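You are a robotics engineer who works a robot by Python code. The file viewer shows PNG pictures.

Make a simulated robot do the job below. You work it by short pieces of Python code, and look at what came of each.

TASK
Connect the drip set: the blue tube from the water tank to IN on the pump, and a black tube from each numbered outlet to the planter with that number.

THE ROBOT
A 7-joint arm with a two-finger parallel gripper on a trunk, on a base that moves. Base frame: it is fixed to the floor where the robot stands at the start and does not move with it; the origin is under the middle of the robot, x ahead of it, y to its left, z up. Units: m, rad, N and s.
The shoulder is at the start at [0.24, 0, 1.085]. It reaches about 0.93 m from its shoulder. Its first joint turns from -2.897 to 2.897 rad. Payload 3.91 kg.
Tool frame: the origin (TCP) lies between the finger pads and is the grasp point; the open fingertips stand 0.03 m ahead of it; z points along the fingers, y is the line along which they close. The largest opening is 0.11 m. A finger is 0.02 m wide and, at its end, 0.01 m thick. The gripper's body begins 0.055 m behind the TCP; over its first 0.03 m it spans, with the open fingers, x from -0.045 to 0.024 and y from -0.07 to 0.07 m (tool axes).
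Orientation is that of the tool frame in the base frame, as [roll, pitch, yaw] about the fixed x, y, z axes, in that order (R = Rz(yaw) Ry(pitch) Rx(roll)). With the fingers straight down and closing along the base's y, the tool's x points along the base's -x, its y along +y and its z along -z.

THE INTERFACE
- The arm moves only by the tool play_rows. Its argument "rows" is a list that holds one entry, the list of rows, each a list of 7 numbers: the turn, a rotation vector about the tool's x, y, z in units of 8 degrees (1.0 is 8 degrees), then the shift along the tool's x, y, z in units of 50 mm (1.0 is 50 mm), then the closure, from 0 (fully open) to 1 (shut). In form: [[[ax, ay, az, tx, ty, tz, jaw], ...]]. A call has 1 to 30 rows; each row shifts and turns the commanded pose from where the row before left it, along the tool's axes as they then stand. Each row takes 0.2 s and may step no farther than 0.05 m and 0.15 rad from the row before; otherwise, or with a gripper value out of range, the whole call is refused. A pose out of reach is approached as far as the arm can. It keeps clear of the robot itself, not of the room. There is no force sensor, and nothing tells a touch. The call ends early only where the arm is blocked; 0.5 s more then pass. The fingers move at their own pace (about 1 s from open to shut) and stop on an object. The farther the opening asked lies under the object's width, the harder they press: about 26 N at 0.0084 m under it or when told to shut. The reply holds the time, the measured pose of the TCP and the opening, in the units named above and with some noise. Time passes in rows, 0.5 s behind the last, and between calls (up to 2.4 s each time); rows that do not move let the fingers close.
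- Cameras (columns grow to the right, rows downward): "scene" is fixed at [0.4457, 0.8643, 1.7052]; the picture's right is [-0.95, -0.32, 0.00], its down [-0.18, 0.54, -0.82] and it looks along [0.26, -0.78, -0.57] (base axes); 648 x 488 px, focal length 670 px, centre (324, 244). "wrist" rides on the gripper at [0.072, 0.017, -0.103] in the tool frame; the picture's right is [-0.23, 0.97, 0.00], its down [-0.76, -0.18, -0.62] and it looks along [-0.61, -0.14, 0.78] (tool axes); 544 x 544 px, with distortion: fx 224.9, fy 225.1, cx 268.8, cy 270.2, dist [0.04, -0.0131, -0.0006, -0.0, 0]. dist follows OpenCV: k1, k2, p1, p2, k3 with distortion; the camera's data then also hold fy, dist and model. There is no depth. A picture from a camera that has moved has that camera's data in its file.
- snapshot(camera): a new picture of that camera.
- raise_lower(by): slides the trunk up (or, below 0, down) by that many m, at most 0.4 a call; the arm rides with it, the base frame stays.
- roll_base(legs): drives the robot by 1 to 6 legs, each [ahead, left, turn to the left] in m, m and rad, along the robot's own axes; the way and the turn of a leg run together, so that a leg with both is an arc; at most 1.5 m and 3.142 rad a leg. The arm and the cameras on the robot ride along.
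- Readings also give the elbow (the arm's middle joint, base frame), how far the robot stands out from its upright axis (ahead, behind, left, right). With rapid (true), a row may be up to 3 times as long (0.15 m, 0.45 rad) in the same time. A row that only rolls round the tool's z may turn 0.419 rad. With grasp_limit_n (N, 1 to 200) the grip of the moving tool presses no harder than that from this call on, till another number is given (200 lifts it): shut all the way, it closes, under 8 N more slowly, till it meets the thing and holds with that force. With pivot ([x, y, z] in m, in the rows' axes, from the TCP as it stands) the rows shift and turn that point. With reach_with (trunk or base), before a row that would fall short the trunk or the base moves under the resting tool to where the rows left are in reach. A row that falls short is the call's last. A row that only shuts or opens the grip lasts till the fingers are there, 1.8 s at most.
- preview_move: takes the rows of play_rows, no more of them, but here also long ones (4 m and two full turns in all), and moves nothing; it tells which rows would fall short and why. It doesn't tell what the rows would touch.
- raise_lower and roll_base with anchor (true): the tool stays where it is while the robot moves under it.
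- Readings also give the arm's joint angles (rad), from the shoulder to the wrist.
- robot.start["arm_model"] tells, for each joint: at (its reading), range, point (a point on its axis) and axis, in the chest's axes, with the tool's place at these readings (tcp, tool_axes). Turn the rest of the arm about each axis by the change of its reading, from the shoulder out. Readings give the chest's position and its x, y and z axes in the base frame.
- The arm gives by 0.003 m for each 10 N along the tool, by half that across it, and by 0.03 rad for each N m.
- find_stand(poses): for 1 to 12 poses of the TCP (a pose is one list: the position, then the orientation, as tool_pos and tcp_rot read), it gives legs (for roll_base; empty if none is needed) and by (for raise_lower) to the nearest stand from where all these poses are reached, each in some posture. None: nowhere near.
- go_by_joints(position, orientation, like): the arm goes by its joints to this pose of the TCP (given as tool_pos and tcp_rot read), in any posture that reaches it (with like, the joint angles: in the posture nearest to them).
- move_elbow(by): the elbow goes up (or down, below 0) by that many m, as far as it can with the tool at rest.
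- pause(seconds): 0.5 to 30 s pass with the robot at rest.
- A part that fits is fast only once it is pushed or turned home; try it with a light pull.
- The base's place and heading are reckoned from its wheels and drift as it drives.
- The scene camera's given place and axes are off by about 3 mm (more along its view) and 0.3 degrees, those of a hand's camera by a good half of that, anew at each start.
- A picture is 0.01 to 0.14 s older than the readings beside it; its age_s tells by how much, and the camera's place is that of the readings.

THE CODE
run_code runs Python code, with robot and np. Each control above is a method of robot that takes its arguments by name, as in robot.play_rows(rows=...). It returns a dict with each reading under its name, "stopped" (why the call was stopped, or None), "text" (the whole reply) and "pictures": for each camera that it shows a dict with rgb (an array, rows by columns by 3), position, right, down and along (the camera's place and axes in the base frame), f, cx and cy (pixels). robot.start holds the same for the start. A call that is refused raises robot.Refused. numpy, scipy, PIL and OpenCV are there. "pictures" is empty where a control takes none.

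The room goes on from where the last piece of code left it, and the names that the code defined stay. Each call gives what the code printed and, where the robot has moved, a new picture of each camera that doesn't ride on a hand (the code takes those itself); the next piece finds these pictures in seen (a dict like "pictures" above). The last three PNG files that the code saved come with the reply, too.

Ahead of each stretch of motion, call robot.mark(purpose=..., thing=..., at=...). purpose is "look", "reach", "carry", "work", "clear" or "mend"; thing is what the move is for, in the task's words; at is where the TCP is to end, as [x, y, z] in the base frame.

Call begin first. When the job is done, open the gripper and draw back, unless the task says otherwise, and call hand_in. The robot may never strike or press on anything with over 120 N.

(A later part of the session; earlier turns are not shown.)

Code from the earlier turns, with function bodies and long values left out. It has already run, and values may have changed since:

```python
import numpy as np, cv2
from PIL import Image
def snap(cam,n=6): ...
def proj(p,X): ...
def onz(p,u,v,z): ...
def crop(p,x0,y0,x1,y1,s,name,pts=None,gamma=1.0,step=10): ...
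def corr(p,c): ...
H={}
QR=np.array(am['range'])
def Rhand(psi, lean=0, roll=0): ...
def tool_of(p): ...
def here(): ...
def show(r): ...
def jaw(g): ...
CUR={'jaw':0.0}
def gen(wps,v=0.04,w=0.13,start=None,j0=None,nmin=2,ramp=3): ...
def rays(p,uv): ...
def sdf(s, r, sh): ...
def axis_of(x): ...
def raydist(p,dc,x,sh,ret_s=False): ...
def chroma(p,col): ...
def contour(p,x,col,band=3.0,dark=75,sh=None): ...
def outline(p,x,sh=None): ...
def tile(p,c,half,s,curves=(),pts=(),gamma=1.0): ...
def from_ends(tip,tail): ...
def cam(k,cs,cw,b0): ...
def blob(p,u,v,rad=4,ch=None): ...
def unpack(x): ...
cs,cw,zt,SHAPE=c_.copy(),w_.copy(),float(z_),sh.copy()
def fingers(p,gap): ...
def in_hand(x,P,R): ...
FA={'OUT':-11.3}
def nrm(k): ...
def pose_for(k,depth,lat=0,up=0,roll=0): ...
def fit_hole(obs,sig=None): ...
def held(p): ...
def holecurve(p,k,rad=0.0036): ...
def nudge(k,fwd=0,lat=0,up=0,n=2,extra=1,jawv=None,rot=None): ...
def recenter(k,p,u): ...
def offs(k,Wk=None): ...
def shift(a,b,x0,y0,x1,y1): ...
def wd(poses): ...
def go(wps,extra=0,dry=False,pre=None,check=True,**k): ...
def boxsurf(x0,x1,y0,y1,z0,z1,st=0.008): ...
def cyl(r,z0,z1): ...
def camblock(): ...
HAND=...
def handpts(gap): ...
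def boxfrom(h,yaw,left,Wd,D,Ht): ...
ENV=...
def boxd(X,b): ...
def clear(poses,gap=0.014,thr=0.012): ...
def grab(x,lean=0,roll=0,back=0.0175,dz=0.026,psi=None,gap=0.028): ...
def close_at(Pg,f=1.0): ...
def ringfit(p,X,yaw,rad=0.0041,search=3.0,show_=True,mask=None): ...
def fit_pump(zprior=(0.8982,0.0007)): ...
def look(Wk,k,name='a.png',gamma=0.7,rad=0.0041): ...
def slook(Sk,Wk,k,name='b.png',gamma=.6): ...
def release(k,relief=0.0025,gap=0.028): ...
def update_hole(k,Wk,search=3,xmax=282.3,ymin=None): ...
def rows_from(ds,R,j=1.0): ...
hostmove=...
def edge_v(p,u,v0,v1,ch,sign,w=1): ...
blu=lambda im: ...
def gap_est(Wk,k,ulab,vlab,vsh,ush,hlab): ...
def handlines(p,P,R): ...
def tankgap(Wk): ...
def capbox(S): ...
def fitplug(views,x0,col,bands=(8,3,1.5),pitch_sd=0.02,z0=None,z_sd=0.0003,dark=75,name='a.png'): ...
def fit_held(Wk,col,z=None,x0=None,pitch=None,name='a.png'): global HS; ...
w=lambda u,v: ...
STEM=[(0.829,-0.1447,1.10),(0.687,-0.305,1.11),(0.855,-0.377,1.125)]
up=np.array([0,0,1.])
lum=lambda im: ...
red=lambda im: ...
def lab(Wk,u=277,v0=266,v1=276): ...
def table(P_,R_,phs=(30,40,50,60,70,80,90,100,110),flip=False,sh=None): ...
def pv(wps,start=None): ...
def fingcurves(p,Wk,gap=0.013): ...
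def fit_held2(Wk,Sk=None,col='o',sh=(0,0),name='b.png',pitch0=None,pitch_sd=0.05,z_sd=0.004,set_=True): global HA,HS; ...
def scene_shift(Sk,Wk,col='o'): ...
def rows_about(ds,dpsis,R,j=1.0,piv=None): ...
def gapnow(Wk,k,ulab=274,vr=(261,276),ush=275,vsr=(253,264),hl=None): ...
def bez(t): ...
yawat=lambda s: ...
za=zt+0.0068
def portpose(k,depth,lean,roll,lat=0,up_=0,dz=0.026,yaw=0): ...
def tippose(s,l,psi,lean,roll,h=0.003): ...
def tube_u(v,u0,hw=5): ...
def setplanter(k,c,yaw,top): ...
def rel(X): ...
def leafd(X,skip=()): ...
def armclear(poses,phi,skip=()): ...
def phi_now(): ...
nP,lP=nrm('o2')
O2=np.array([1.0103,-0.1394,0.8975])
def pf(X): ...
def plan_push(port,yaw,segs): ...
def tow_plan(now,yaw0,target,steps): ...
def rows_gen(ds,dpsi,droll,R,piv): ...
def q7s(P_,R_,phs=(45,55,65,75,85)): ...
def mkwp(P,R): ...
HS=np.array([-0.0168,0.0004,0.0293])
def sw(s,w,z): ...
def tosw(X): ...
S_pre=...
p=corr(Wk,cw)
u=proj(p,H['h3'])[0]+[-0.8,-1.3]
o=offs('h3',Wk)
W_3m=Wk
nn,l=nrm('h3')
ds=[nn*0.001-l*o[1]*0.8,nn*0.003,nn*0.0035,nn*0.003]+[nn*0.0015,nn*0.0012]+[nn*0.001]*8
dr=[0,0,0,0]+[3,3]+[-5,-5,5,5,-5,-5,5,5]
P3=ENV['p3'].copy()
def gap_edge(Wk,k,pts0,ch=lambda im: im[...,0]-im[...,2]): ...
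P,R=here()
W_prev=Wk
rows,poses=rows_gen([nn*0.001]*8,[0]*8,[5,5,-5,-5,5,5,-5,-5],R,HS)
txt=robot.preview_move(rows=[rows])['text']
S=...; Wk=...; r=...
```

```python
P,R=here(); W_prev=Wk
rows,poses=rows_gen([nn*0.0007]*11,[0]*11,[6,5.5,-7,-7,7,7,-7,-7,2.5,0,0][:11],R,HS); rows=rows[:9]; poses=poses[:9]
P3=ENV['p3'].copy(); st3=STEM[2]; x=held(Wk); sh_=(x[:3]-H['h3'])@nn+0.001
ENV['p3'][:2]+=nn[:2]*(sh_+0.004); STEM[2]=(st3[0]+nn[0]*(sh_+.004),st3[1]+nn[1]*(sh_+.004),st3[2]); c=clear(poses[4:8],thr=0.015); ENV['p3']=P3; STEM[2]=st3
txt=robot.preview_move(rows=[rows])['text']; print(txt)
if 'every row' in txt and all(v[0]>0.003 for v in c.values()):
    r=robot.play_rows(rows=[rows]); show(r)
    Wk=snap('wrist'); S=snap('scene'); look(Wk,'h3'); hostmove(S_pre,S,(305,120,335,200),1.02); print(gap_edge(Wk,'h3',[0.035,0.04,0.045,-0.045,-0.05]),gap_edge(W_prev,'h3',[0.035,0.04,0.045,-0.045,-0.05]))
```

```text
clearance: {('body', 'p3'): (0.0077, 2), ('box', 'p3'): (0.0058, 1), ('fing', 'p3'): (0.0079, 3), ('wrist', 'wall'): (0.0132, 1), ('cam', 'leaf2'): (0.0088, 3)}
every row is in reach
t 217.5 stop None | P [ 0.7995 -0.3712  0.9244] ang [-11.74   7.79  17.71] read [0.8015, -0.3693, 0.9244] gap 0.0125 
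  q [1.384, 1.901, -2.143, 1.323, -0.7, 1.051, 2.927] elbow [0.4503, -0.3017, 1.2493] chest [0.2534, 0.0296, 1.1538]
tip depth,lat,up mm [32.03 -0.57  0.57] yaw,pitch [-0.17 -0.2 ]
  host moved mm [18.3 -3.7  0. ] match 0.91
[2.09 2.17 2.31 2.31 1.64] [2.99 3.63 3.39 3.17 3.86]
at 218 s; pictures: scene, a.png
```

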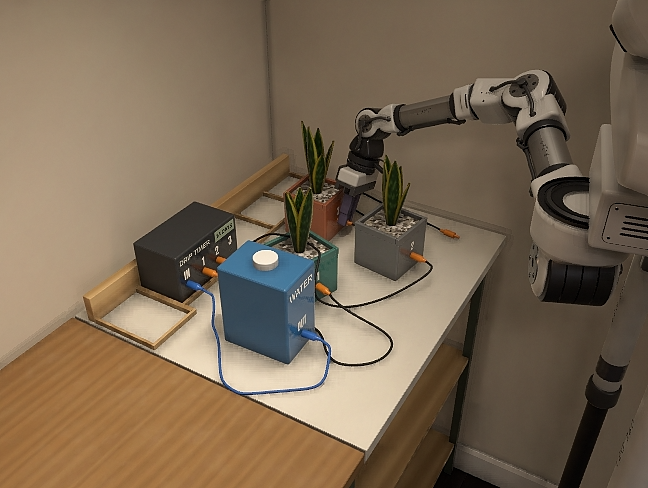

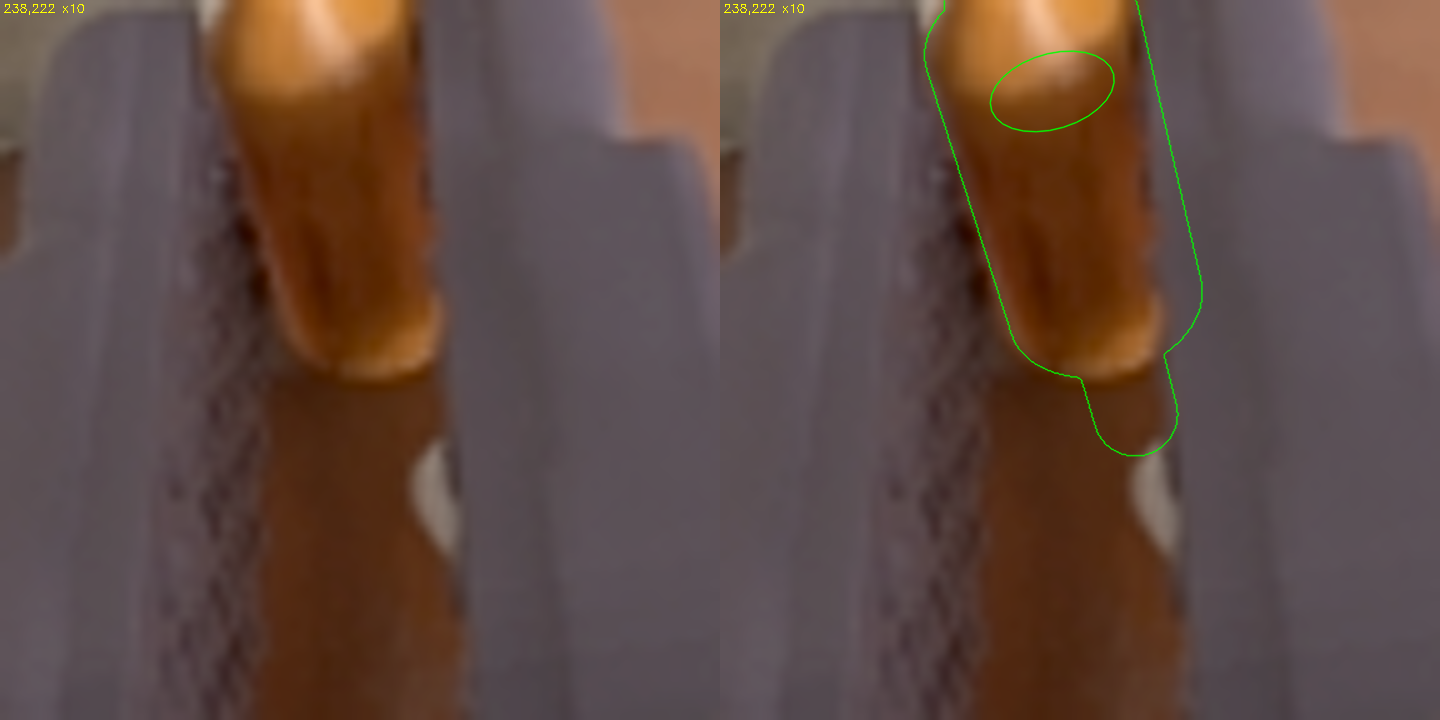

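```python
P,R=here(); W_prev=Wk
st=np.array([1.5,2.5,3.5,4,4,3,2]); st*=20.5/st.sum()
ds=[-nn*0.0015+up*0.002,-nn*0.0015+up*0.0018]+[-nn*k*1e-3 for k in st]
rows,poses=rows_gen(ds,[0]*len(ds),[1.5,1.5]+[0]*7,R,HS); c=clear(poses[-1:],thr=0.015)
txt=robot.preview_move(rows=[rows])['text']; print(txt)
robot.mark(purpose='work',thing='pull test, drawing planter 3 back to its place',at=[float(i) for i in poses[-1][0]])
if 'every row' in txt:
    r=robot.play_rows(rows=[rows]); show(r)
    Wk=snap('wrist'); S=snap('scene'); look(Wk,'h3'); hostmove(S_pre,S,(305,120,335,200),1.02); print(gap_edge(Wk,'h3',[0.035,0.04,0.045,-0.045,-0.05]),gap_edge(W_prev,'h3',[0.035,0.04,0.045,-0.045,-0.05]))
```

```text
clearance: {('body', 'p3'): (0.0142, 0), ('fing', 'p3'): (0.013, 0)}
every row is in reach
t 219.7 stop None | P [ 0.7778 -0.3665  0.9254] ang [-11.73   7.57  20.36] read [0.7785, -0.3664, 0.9242] gap 0.0125 
  q [1.449, 1.908, -2.126, 1.382, -0.674, 1.051, 2.904] elbow [0.4263, -0.311, 1.2537] chest [0.2532, 0.0301, 1.1543]
tip depth,lat,up mm [9.69 0.92 1.79] yaw,pitch [-0.08 -0.4 ]
  host moved mm [-2.5  0.4  0. ] match 0.94
[2.26 1.98 1.98 1.84 1.76] [2.09 2.17 2.31 2.31 1.64]
at 220 s; pictures: scene, a.png
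```

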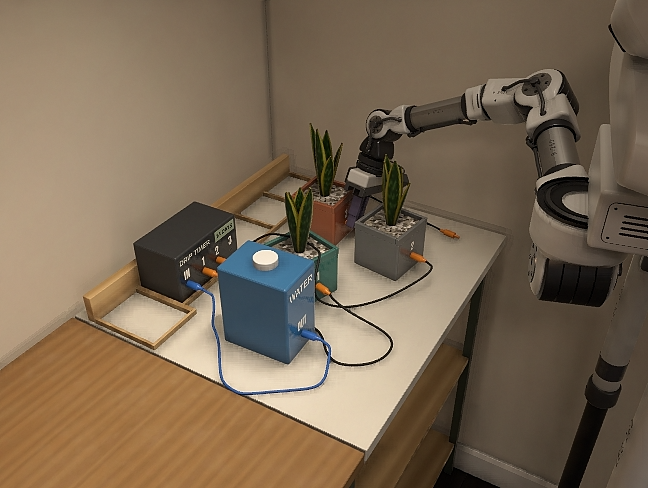

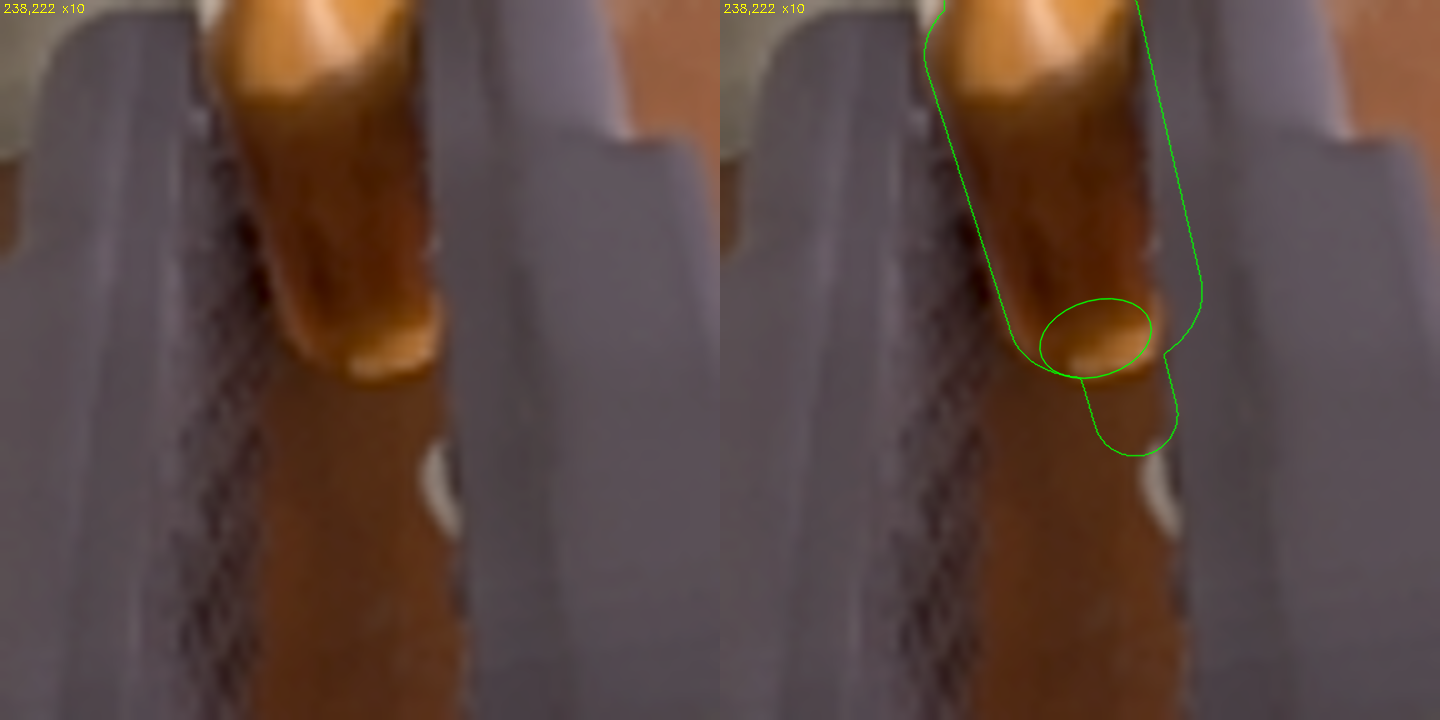

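```python
P,R=here(); W_prev=Wk
ds=[nn*0.003-up*0.0036]+[nn*0.001]*5
rows,poses=rows_gen(ds,[0]*6,[0,4,4,-5.5,-5.5,3],R,HS)
txt=robot.preview_move(rows=[rows])['text']; print(txt)
robot.mark(purpose='work',thing='black tube plug in planter 3, pressed home',at=[float(i) for i in poses[-1][0]])
if 'every row' in txt:
    r=robot.play_rows(rows=[rows]); show(r)
    Wk=snap('wrist'); S=snap('scene'); look(Wk,'h3'); hostmove(S_pre,S,(305,120,335,200),1.02); print(gap_edge(Wk,'h3',[0.035,0.04,0.045,-0.045,-0.05]),gap_edge(W_prev,'h3',[0.035,0.04,0.045,-0.045,-0.05]))
    Image.fromarray((255*(Wk['rgb']/255.)**0.7).astype(np.uint8)).resize((1088,1088),Image.LANCZOS).save('c.png')
```

```text
every row is in reach
t 221.1 stop None | P [ 0.7837 -0.369   0.9239] ang [-11.58   7.9   20.49] read [0.7841, -0.3682, 0.9242] gap 0.0125 
  q [1.44, 1.89, -2.112, 1.358, -0.686, 1.066, 2.904] elbow [0.4299, -0.3118, 1.247] chest [0.2537, 0.0295, 1.1528]
tip depth,lat,up mm [16.11 -0.21  0.59] yaw,pitch [-0.05 -0.1 ]
  host moved mm [2.2 0.2 0. ] match 0.96
[1.32 1.41 1.5  1.17 0.92] [2.26 1.98 1.98 1.84 1.76]
at 221 s; pictures: scene, a.png, c.png
```

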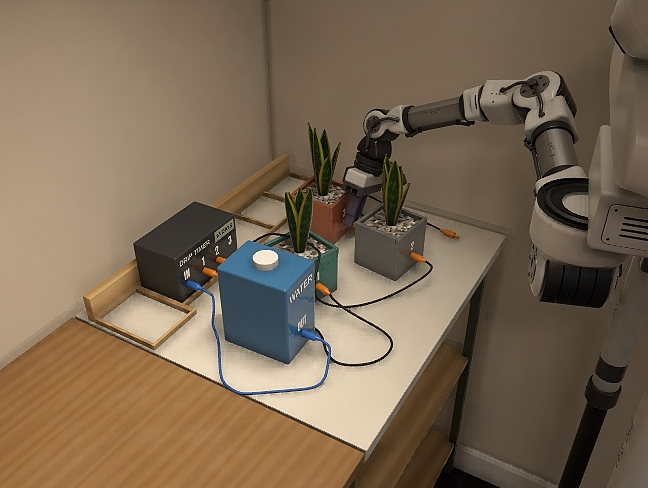

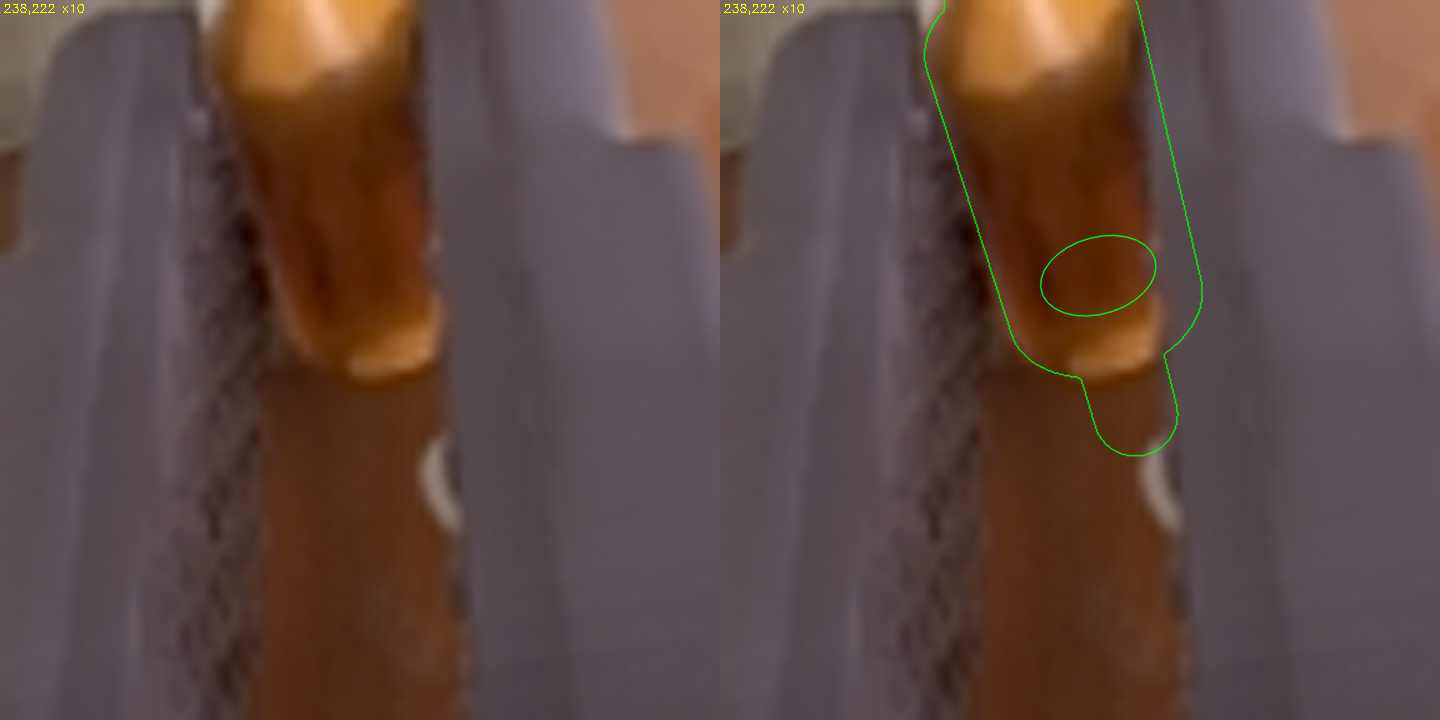

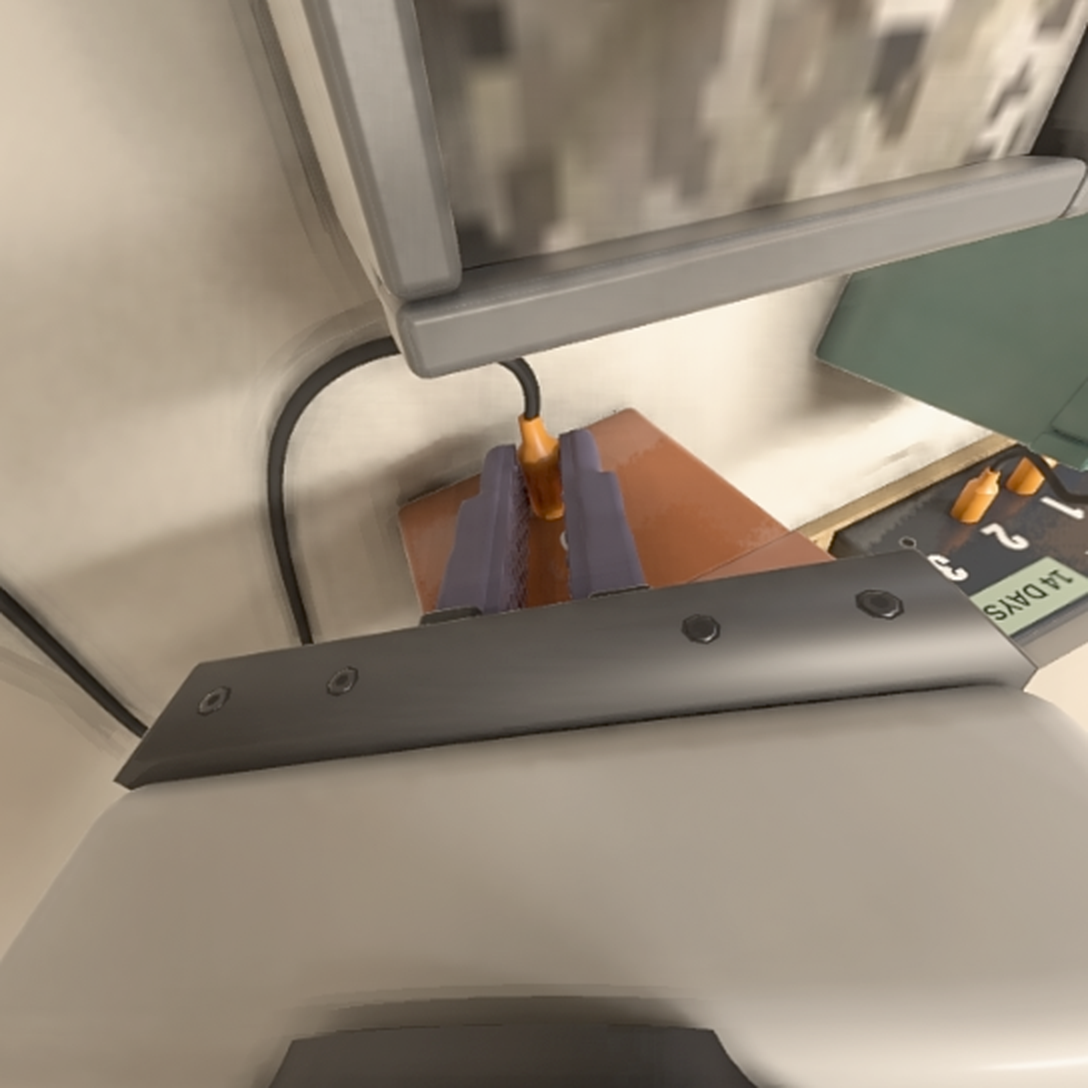

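```python
setplanter(3,(0.8585,-0.3745),-11.5,1.14)
Sx=corr(S,cs); xc2=fitplug([Sx],from_ends(onz(Sx,459,237.5,za),onz(Sx,439,228.5,za)),'o',bands=(3,1.5),dark=0,name='a.png'); xc2r=xc2+[-0.003,0.005,0,0,0]; print(tosw(xc2r[:3]))
H['o3']=O2-lP*0.0446
for lean,roll in [(0,0),(4,0),(0,-5),(0,5)]:
    ps=[portpose('o3',d_,lean,roll) for d_ in (-0.008,0.0133)]; print('o3',lean,roll,wd(ps),q7s(*ps[0])[0]-2*np.pi,armclear(ps,55),armclear(ps,70),end=''); clear(ps,thr=0.02)
CURpsi=CUR['psi']; CUR['psi']=-194; Pg,Ag=grab(xc2r,0,2,back=0.0178,dz=0.026); CUR['psi']=CURpsi; print(tosw(Pg),Ag,CUR['psi'])
jo=jaw(0.026); P,R=here()
def mkwp(P,R): return [(P-R[:,2]*0.03-nn*0.002,(-371.5,8,20),jo),(sw(0.822,0.14,1.0),(-366,6,14),jo),(sw(0.785,0.121,1.035),(-335,3,7),jo),(sw(0.725,0.122,1.04),(-285,0,2),jo),(sw(0.68,0.112,1.0),(-235,0,1),jo),(Pg+[0,0.003,0.055],(Ag[0]-6,0,2),jo),(Pg+[0,0,0.03],Ag,jo)]
rows,poses=go(mkwp(P,R),dry=True,v=0.03,w=0.147); c=clear(poses,gap=0.026,thr=0.02); clear([(Pg,Rhand(*Ag))],gap=0.026,thr=0.02)
```

```text
plug [ 0.5666 -0.4413  0.8659] [159.5   0.2] bias 0.32 cost 1.7 [48]
[0.6396 0.0702 0.8659]
o3 0 0 [0.644, 0.665] [-2.8332 -2.7732 -2.7332 -2.7132 -2.6932] [0.002 0.004] [-0.007 -0.006]  clearance: {('body', 'pump'): (0.0054, 1), ('box', 'pump'): (0.0094, 0), ('cam', 'leaf1'): (0.0053, 0), ('fing', 'pump'): (0.0039, 1)}
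o3 4 0 [0.628, 0.649] [-2.7832 -2.7232 -2.6832 -2.6632 -2.6532] [-0.002  0.002] [-0.01  -0.007]  clearance: {('box', 'pump'): (0.0109, 1), ('cam', 'leaf1'): (-0.0018, 0), ('body', 'pump'): (0.0069, 1), ('fing', 'pump'): (0.0066, 1)}
o3 0 -5 [0.642, 0.663] [-2.7632 -2.7132 -2.6732 -2.6632 -2.6532] [-0.     0.002] [-0.009 -0.008]  clearance: {('body', 'pump'): (0.0002, 1), ('box', 'pump'): (0.0076, 0), ('cam', 'leaf1'): (0.0121, 0), ('fing', 'pump'): (0.0039, 1)}
o3 0 5 [0.647, 0.668] [-2.9132 -2.8432 -2.7932 -2.7632 -2.7432] [0.005 0.005] [-0.003 -0.003]  clearance: {('body', 'pump'): (0.0042, 1), ('box', 'pump'): (0.0082, 0), ('cam', 'leaf1'): (0.0026, 0), ('fing', 'pump'): (0.0039, 1)}
[0.6573 0.0683 0.8918] (np.float64(-200.4691661758659), 0, 2) -371.5
26 rows every row is in reach [0.606, 0.605, 0.607, 0.612, 0.612, 0.611, 0.609, 0.604, 0.596, 0.586, 0.575, 0.564, 0.553, 0.544, 0.538, 0.532, 0.526, 0.52, 0.514, 0.509, 0.505, 0.508, 0.513, 0.517, 0.519, 0.52]
  clearance: {('body', 'p3'): (0.0113, 0), ('box', 'p3'): (0.0179, 0), ('fing', 'p3'): (0.0059, 0), ('cam', 'wall'): (0.0131, 22), ('body', 'wall'): (0.0113, 25)}
  clearance: {('body', 'wall'): (0.0113, 0)}
at 221 s; pictures: scene, a.png
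```

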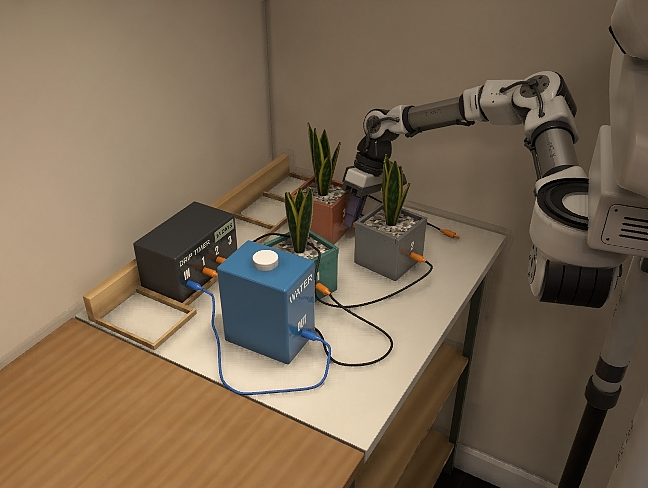

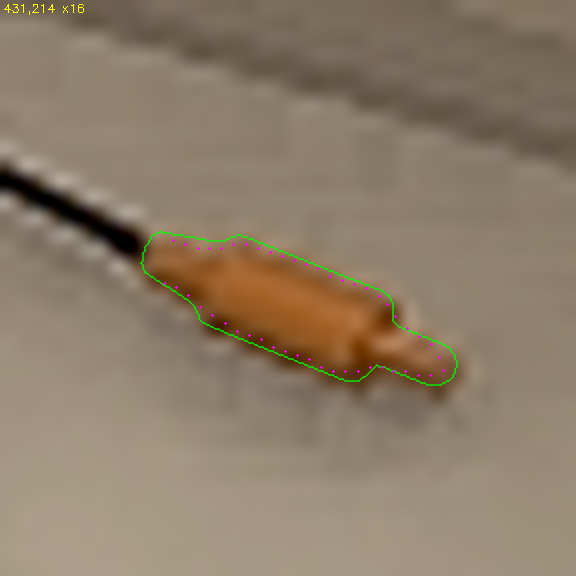

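```python
import inspect
print(here(), CUR, Pg, Ag, jo)
```

```text
(array([ 0.7837, -0.369 ,  0.9239]), array([[-0.9607,  0.1881,  0.2042],
       [ 0.246 ,  0.9176,  0.3121],
       [-0.1287,  0.3501, -0.9278]])) {'jaw': 1.0, 'psi': np.float64(-371.5), 'goal': (array([ 0.762 , -0.3618,  0.9241]), array([[-0.9604,  0.1861,  0.2071],
       [ 0.2463,  0.9148,  0.32  ],
       [-0.1299,  0.3584, -0.9245]]))} [ 0.5806 -0.4416  0.8918] (np.float64(-200.4691661758659), 0, 2) 0.7636363636363637
at 221 s; pictures: none, as the robot has not moved
```

```python
robot.mark(purpose='clear',thing='black tube plug in planter 3',at=[float(v) for v in here()[0]])
r=release('h3',relief=-0.002,gap=0.026)
Wq=robot.snapshot(camera='wrist')['pictures']['wrist']
Image.fromarray(Wq['rgb']).resize((816,816)).save('a.png')
print(r['text'][:600])
rows,poses=go(mkwp(*here()),v=0.03,w=0.147,dry=True); clear(poses,gap=0.013)
```

```text
t 222.2 stop None | P [ 0.7846 -0.3679  0.9238] ang [-11.47   7.99  20.41] read [0.7835, -0.3674, 0.925] gap 0.0256 
  q [1.44, 1.894, -2.112, 1.361, -0.686, 1.063, 2.906] elbow [0.4305, -0.311, 1.2471] chest [0.2537, 0.0298, 1.1529]
time_s: 222.2
tool_pos: [0.7835, -0.3674, 0.925]
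tcp_rot: [2.782, 0.129, 2.89]
finger_gap: 0.0256
joint angles: [1.44, 1.894, -2.112, 1.361, -0.686, 1.063, 2.906]
elbow: [0.4305, -0.311, 1.2471]
joints allow a turn about the tool's z of: [0.349, -6.109]
trunk travel left (down, up): [-0.67, 0.012]
robot x, y, heading: [0.1151, 0.0292, 0.003]
stands out: [0.705, 0.34, 0.34, 0.518]
chest position: [0.2537, 0.0298, 1.1529]
chest axes: [[1.0, -0.0008, 0.0], [0.0008, 1.0, 0.0], [0.0, 0.0, 1.0]]
26 rows every row is in reach [0.605, 0.605, 0.607, 0.612, 0.612, 0.611, 0.609, 0.604, 0.596, 0.587, 0.575, 0.564, 0.553, 0.544, 0.538, 0.532, 0.526, 0.52, 0.514, 0.509, 0.505, 0.508, 0.513, 0.517, 0.519, 0.52]
  clearance: {('body', 'p3'): (0.0105, 0), ('fing', 'p3'): (0.0053, 0), ('body', 'wall'): (0.0113, 25)}
at 222 s; pictures: scene, a.png
```

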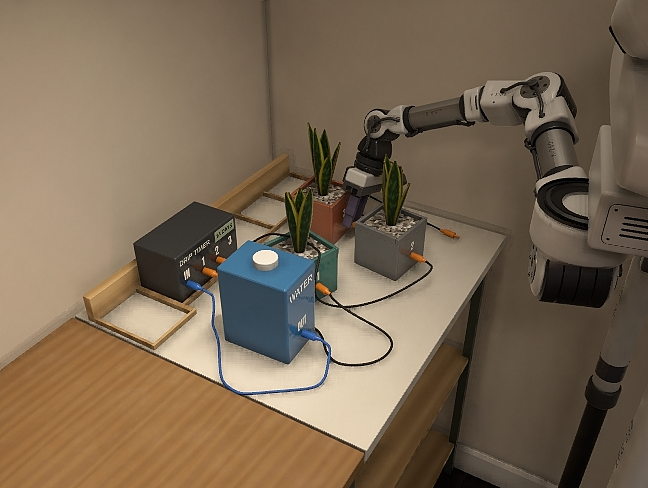

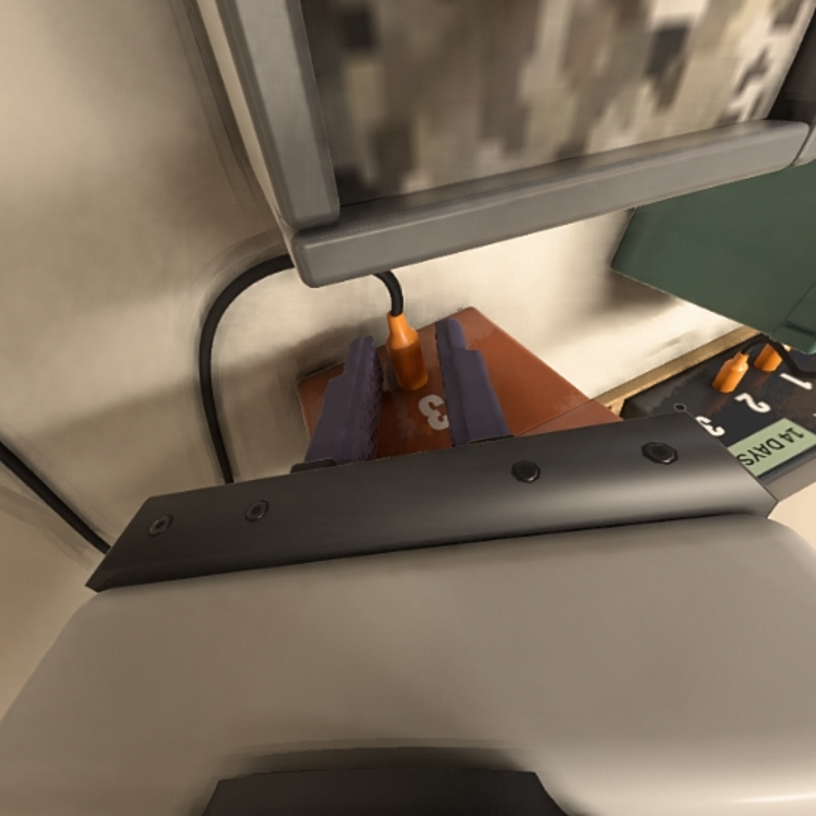

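```python
ph0=phi_now(); print('phi',ph0, armclear(poses,ph0))
```

```text
phi 55.0 [0.029 0.038 0.054 0.073 0.09  0.098 0.104 0.107 0.107 0.105 0.102 0.099
 0.097 0.096 0.095 0.093 0.089 0.085 0.08  0.076 0.075 0.08  0.087 0.09
 0.089 0.09 ]
at 222 s; pictures: none, as the robot has not moved
```

```python
robot.mark(purpose='reach',thing='free plug of the black tube of planter 3',at=[float(v) for v in Pg])
S_before=seen['scene']
r=go(mkwp(*here()),v=0.03,w=0.147)
W1=robot.snapshot(camera='wrist')['pictures']['wrist']
Image.fromarray(W1['rgb']).resize((816,816)).save('b.png')
print(xc2r)
```

```text
t 227.7 stop None | P [ 0.578  -0.4399  0.9226] ang [159.51   0.06   1.92] read [0.578, -0.4421, 0.9218] gap 0.0256 
  q [1.974, 1.665, -1.717, 1.74, -1.534, 1.415, 0.117] elbow [0.2472, -0.3142, 1.18] chest [0.2538, 0.03, 1.1524]
  n 26 err mm [-2.6265  1.714   0.8084] deg [ 0.0978  0.0326 -0.0244]
[ 0.5636 -0.4363  0.8659  2.7843  0.0034]
at 228 s; pictures: scene, b.png
```

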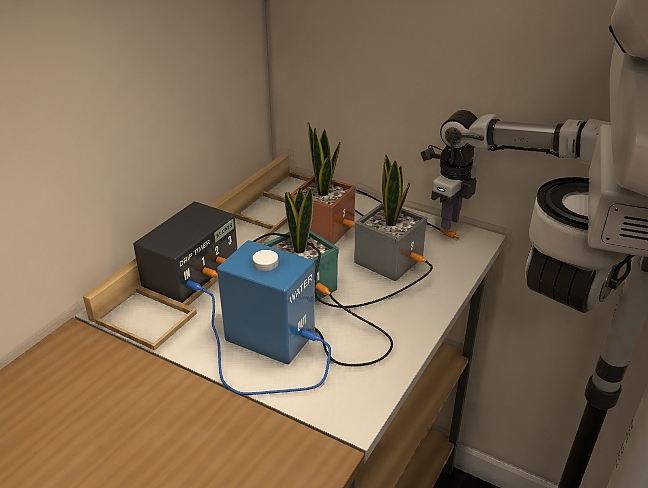

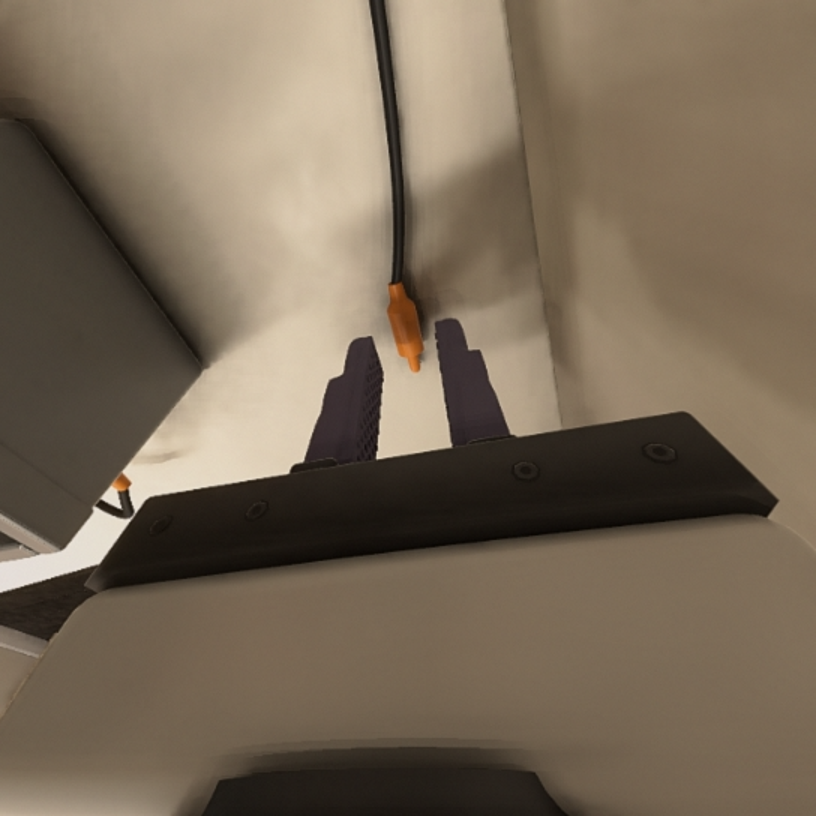

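```python
W1=snap('wrist',4)
xw=fitplug([corr(W1,cw)],xc2r,'orange' if 'orange' in inspect.getsource(contour) else 'o',dark=0)
```

```text
  plug [ 0.5618 -0.4349  0.8659] [159.6   0. ] bias 0.15 cost 4.3 [156]
at 228 s; pictures: a.png
```

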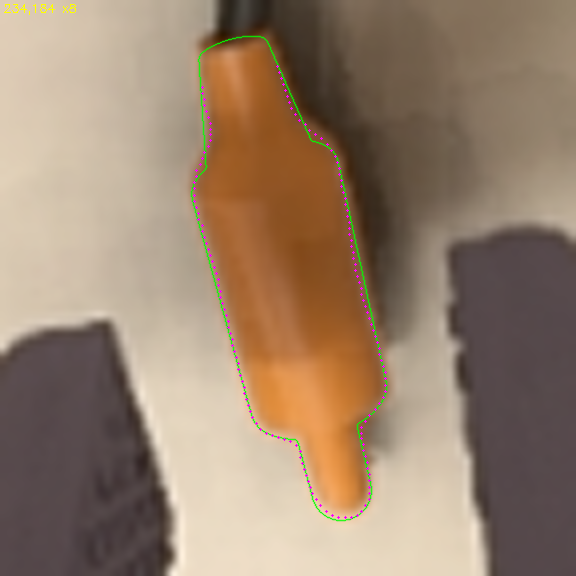

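```python
Pg,Ag=grab(xw,0,2,back=0.0178,dz=0.026); print(Pg,Ag,here()[0])
robot.mark(purpose='reach',thing='free plug of the black tube of planter 3',at=[float(v) for v in Pg])
r=go([(Pg,Ag,jo)],v=0.017,w=0.1)
W2=snap('wrist',4)
xw2=fitplug([corr(W2,cw)],xw,'o',dark=0)
Pg2,Ag2=grab(xw2,0,2,back=0.0178,dz=0.026); P,R=here(); print('to go (tool mm)',R.T@(Pg2-P)*1e3,Ag2, in_hand(xw2,*tool_of(W2)))
```

```text
[ 0.5788 -0.4403  0.8919] (np.float64(-200.43392867488143), 0, 2) [ 0.578  -0.4399  0.9226]
t 229.1 stop None | P [ 0.5818 -0.4414  0.8908] ang [159.36  -0.11   1.85] read [0.5806, -0.4414, 0.8921] gap 0.0256 
  q [1.96, 1.627, -1.763, 1.724, -1.576, 1.377, 0.122] elbow [0.2499, -0.3149, 1.1623] chest [0.2538, 0.03, 1.1524]
  n 5 err mm [ 3.0002 -1.1189 -1.0651] deg [ 0.0997 -0.1545 -0.2038]
  plug [ 0.5643 -0.4361  0.8658] [159.1  -0.2] bias 0.23 cost 10.5 [169]
to go (tool mm) [-0.4789  0.4917 -1.0924] (np.float64(-200.9026651445829), 0, 2) (array([-0.0183,  0.0005,  0.0249]), array([-1.    , -0.0047,  0.0017]))
at 229 s; pictures: scene, a.png
```

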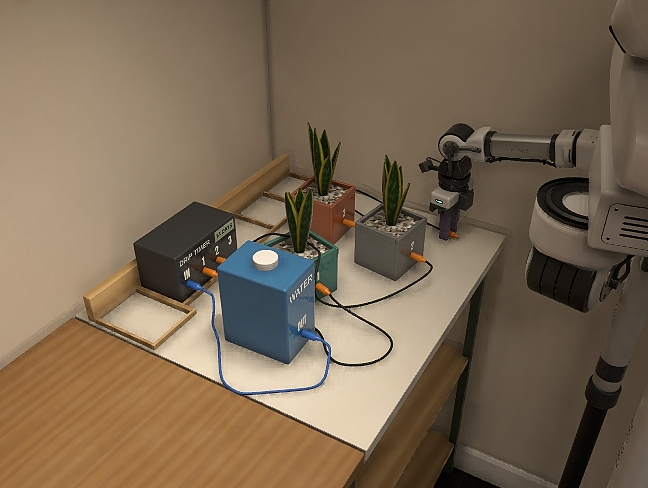

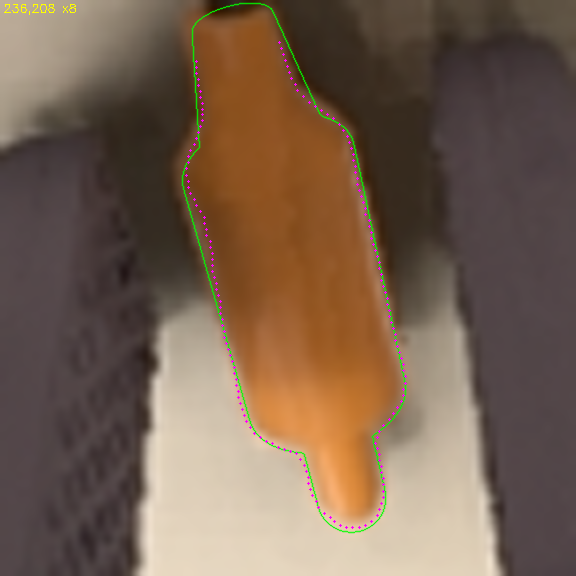

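```python
r=close_at(Pg2,0.5)
W3=snap('wrist',4); S3=snap('scene',6)
HS=np.array([-0.0176,0.0005,0.0260]); HA=np.array([-1,0,0.003]); HA/=np.linalg.norm(HA)
fit_held(W3,'o')
print(r['finger_gap'])
Image.fromarray(W3['rgb']).resize((816,816)).save('b.png')
```

```text
t 229.9 stop None | P [ 0.5799 -0.4417  0.8898] ang [159.48  -0.13   1.9 ] read [0.5792, -0.4418, 0.8914] gap 0.0131 
  q [1.962, 1.627, -1.763, 1.726, -1.578, 1.375, 0.12] elbow [0.2463, -0.3165, 1.1668] chest [0.2537, 0.03, 1.1524]
  err [-1.2718 -0.0655 -2.1406]
  HS [-0.0186  0.0005  0.026 ] bias 0.66 83
0.0131
at 230 s; pictures: scene, a.png, b.png
```

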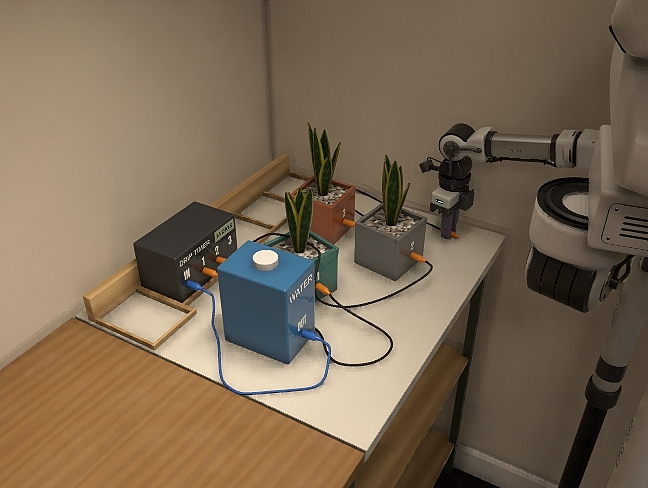

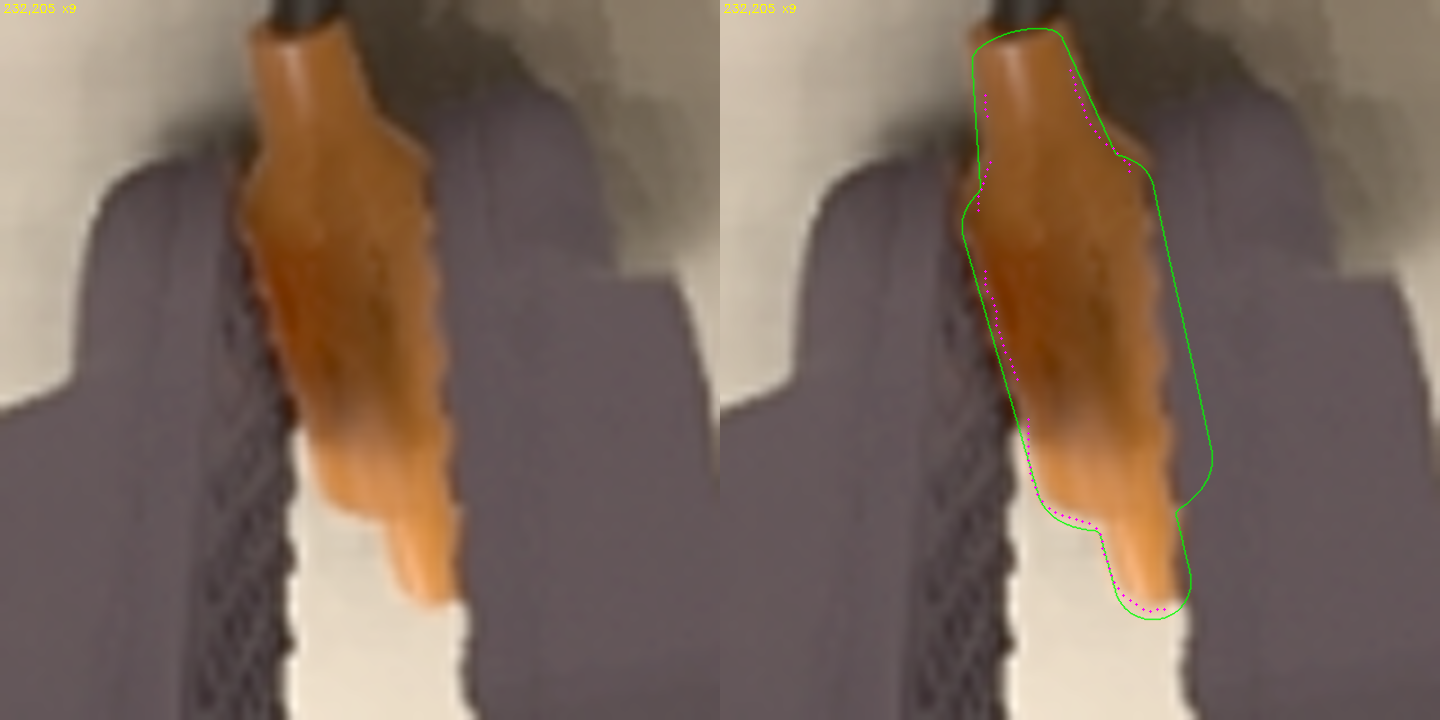

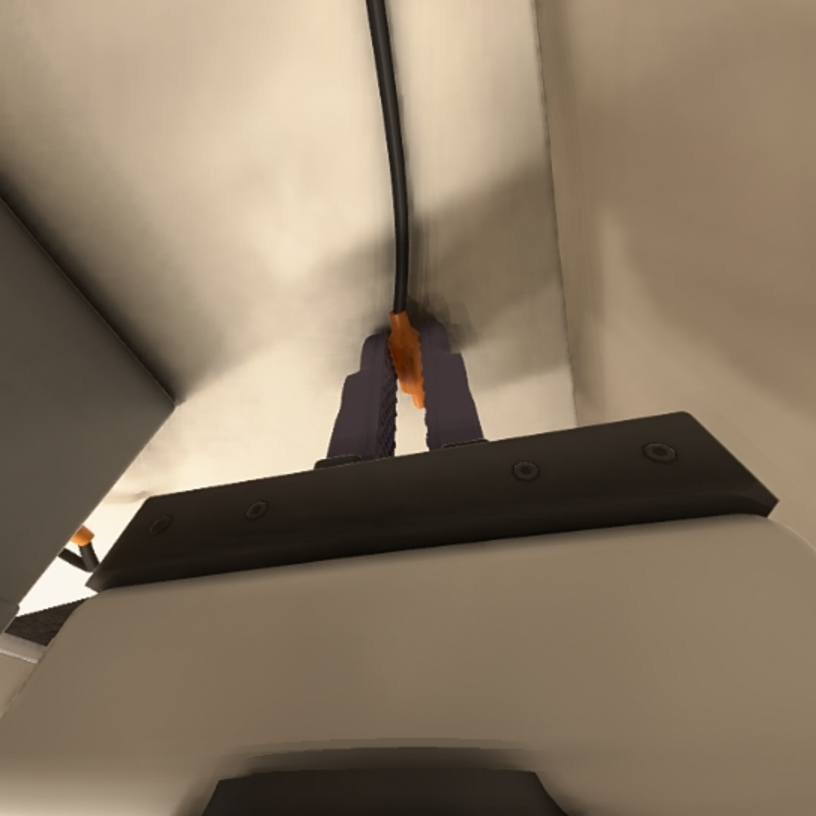

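```python
HS=np.array([-0.0178,0.0005,0.0257])
print({k:np.round(v,4) for k,v in H.items()},FA)
for k,b in ENV.items(): print(k,b)
print([ (np.round(tosw(np.array(s)),3)) for s in STEM], tosw(H['o3']), tosw(here()[0]))
im=Image.fromarray(S3['rgb']).crop((190,110,510,350)).resize((1280,960),Image.LANCZOS); im.save('a.png')
```

```text
{'OUT': array([0.7665, 0.0179, 0.8987]), 'IN': array([ 1.029 , -0.0478,  0.8978]), 'o1': array([ 1.0216, -0.0978,  0.8975]), 'o2': array([ 1.0103, -0.1394,  0.8975]), 'o3': array([ 1.0015, -0.1831,  0.8975]), 'h1': array([ 0.7858, -0.1224,  0.8973]), 'h2': array([ 0.6357, -0.2847,  0.8967]), 'h3': array([ 0.8051, -0.3636,  0.8973])} {'OUT': -9.7, 'IN': -11.443589777592612, 'o1': -11.443589777592612, 'o2': -11.443589777592612, 'o3': -11.443589777592612, 'h2': -20.2, 'h1': -31, 'h3': -11.5}
tank [ 0.7773  0.0656 -0.1693  0.137   0.1     0.168 ]
p2 [ 0.6529 -0.232  -0.3526  0.111   0.111   0.105 ]
p3 [ 0.8152 -0.309  -0.2007  0.111   0.111   0.105 ]
pump [ 1.0335 -0.021  -0.2007  0.108   0.185   0.114 ]
p1 [ 0.8135 -0.0743 -0.5411  0.111   0.111   0.105 ]
[array([0.846, 0.404, 1.116]), array([0.734, 0.225, 1.125]), array([0.916, 0.19 , 1.14 ])] [1.018  0.4058 0.8975] [0.6567 0.0681 0.8898]
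at 230 s; pictures: a.png
```

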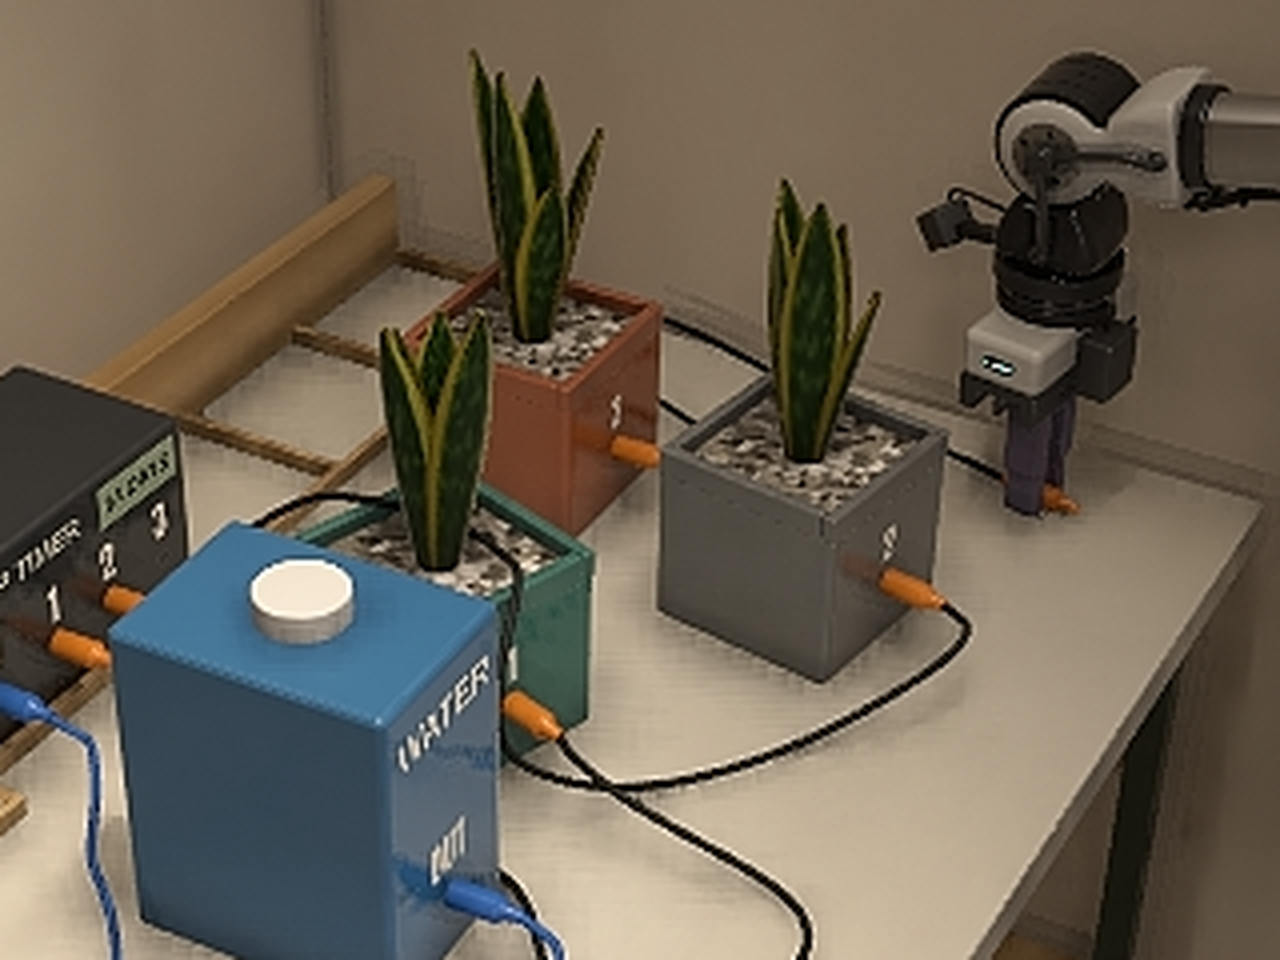

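```python
print(QR, phi_now())
Ppre,Apre=pose_for('o3',-0.008,lat=0.003,up=0.002); print(Ppre,tosw(Ppre),Apre)
Rpre=Rhand(*Apre)
table(Ppre,Rpre,phs=(20,30,40,45,50,55,60,70,80))
for ph in (30,40,45,50,55,60,70): print(ph,armclear([(Ppre,Rpre)],ph))
clear([(Ppre,Rpre)],thr=0.03)
wps=[(sw(0.665,0.082,0.95),(-199,0,1.5),1.0),(sw(0.715,0.105,1.06),(-165,0,0),1.0),(sw(0.785,0.13,1.112),(-108,0,0),1.0),(sw(0.835,0.215,1.118),(-55,0,0),1.0),(sw(0.895,0.295,1.11),(-24,0,0),1.0),(sw(0.955,0.33,1.06),(-12,0,0),1.0),(sw(0.972,0.35,1.0),(-11.4,0,0),1.0)]
rows,poses=go(wps,v=0.035,w=0.14,dry=True); clear(poses,thr=0.03)
for ph in (55,70,85): print(ph,armclear(poses,ph))
for k,v in HAND.items(): print(k,v.min(0),v.max(0))
```

```text
[[-2.8623  2.8623]
 [-1.1519  2.1642]
 [-2.5656  2.5656]
 [ 0.0349  2.5656]
 [-2.8623  2.8623]
 [-2.0071  2.0071]
 [-3.002   3.002 ]] 80.0
[ 0.9638 -0.1729  0.9251] [0.9792 0.4083 0.9251] [-11.4436   0.1719   0.    ]
   20 [ 0.53  2.07 -2.74  1.15 -0.42  0.99 -3.04] m -0.18 c 0.017 [ 0.646 -0.127  1.298]
   30 [ 0.63  2.02 -2.55  1.15 -0.62  1.04 -2.94] m 0.01 c 0.014 [ 0.638 -0.151  1.286]
   40 [ 0.71  1.96 -2.37  1.15 -0.8   1.1  -2.86] m 0.14 c 0.009 [ 0.63  -0.174  1.27 ]
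   45 [ 0.74  1.93 -2.29  1.15 -0.89  1.14 -2.83] m 0.17 c 0.007 [ 0.626 -0.184  1.26 ]
   50 [ 0.77  1.89 -2.2   1.15 -0.98  1.18 -2.8 ] m 0.20 c 0.005 [ 0.622 -0.193  1.249]
   55 [ 0.8   1.85 -2.12  1.15 -1.06  1.22 -2.77] m 0.23 c 0.002 [ 0.619 -0.201  1.238]
   60 [ 0.83  1.81 -2.04  1.15 -1.14  1.26 -2.75] m 0.25 c -0.001 [ 0.616 -0.208  1.226]
   70 [ 0.86  1.72 -1.89  1.15 -1.3   1.35 -2.71] m 0.29 c -0.007 [ 0.611 -0.219  1.2  ]
   80 [ 0.89  1.63 -1.74  1.15 -1.45  1.44 -2.7 ] m 0.31 c -0.012 [ 0.608 -0.226  1.172]
30 [0.013]
40 [0.01]
45 [0.008]
50 [0.005]
55 [0.003]
60 [0.]
70 [-0.006]
  clearance: {('body', 'pump'): (0.0163, 0), ('box', 'pump'): (0.0112, 0), ('cam', 'leaf1'): (0.006, 0), ('fing', 'pump'): (0.0251, 0)}
32 rows every row is in reach [0.521, 0.517, 0.514, 0.516, 0.522, 0.53, 0.537, 0.545, 0.552, 0.559, 0.566, 0.572, 0.579, 0.585, 0.59, 0.594, 0.595, 0.594, 0.592, 0.589, 0.588, 0.588, 0.589, 0.591, 0.596, 0.606, 0.622, 0.637, 0.645, 0.648, 0.648, 0.648]
  clearance: {('body', 'wall'): (0.0125, 0), ('cam', 'wall'): (0.0221, 0), ('wrist', 'wall'): (0.0233, 0), ('body', 'leaf2'): (0.0264, 8), ('body', 'leaf3'): (0.0279, 25), ('cam', 'leaf1'): (0.0007, 31)}
55 [0.089 0.085 0.08  0.082 0.091 0.102 0.113 0.122 0.129 0.136 0.143 0.15
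 0.155 0.159 0.16  0.161 0.159 0.156 0.153 0.151 0.149 0.148 0.146 0.146
 0.146 0.147 0.141 0.129 0.111 0.092 0.078 0.072]
70 [0.089 0.085 0.08  0.082 0.091 0.102 0.113 0.122 0.129 0.136 0.143 0.148
 0.152 0.154 0.155 0.155 0.154 0.153 0.152 0.151 0.149 0.148 0.146 0.146
 0.139 0.132 0.119 0.103 0.085 0.068 0.058 0.055]
85 [0.089 0.085 0.08  0.082 0.091 0.102 0.113 0.122 0.128 0.134 0.138 0.142
 0.144 0.145 0.145 0.143 0.141 0.139 0.137 0.134 0.132 0.129 0.122 0.115
 0.108 0.101 0.088 0.072 0.054 0.039 0.029 0.025]
body [-0.0235 -0.056  -0.095 ] [ 0.0235  0.056  -0.055 ]
box [-0.045 -0.017 -0.095] [-0.024  0.017 -0.059]
cam [ 0.0596  0.0029 -0.1329] [ 0.1023  0.0368 -0.0947]
neck [-0.0365 -0.0369 -0.17  ] [ 0.037   0.0369 -0.095 ]
wrist [-0.0513 -0.0518 -0.245 ] [ 0.052   0.0518 -0.165 ]
at 230 s; pictures: scene
```

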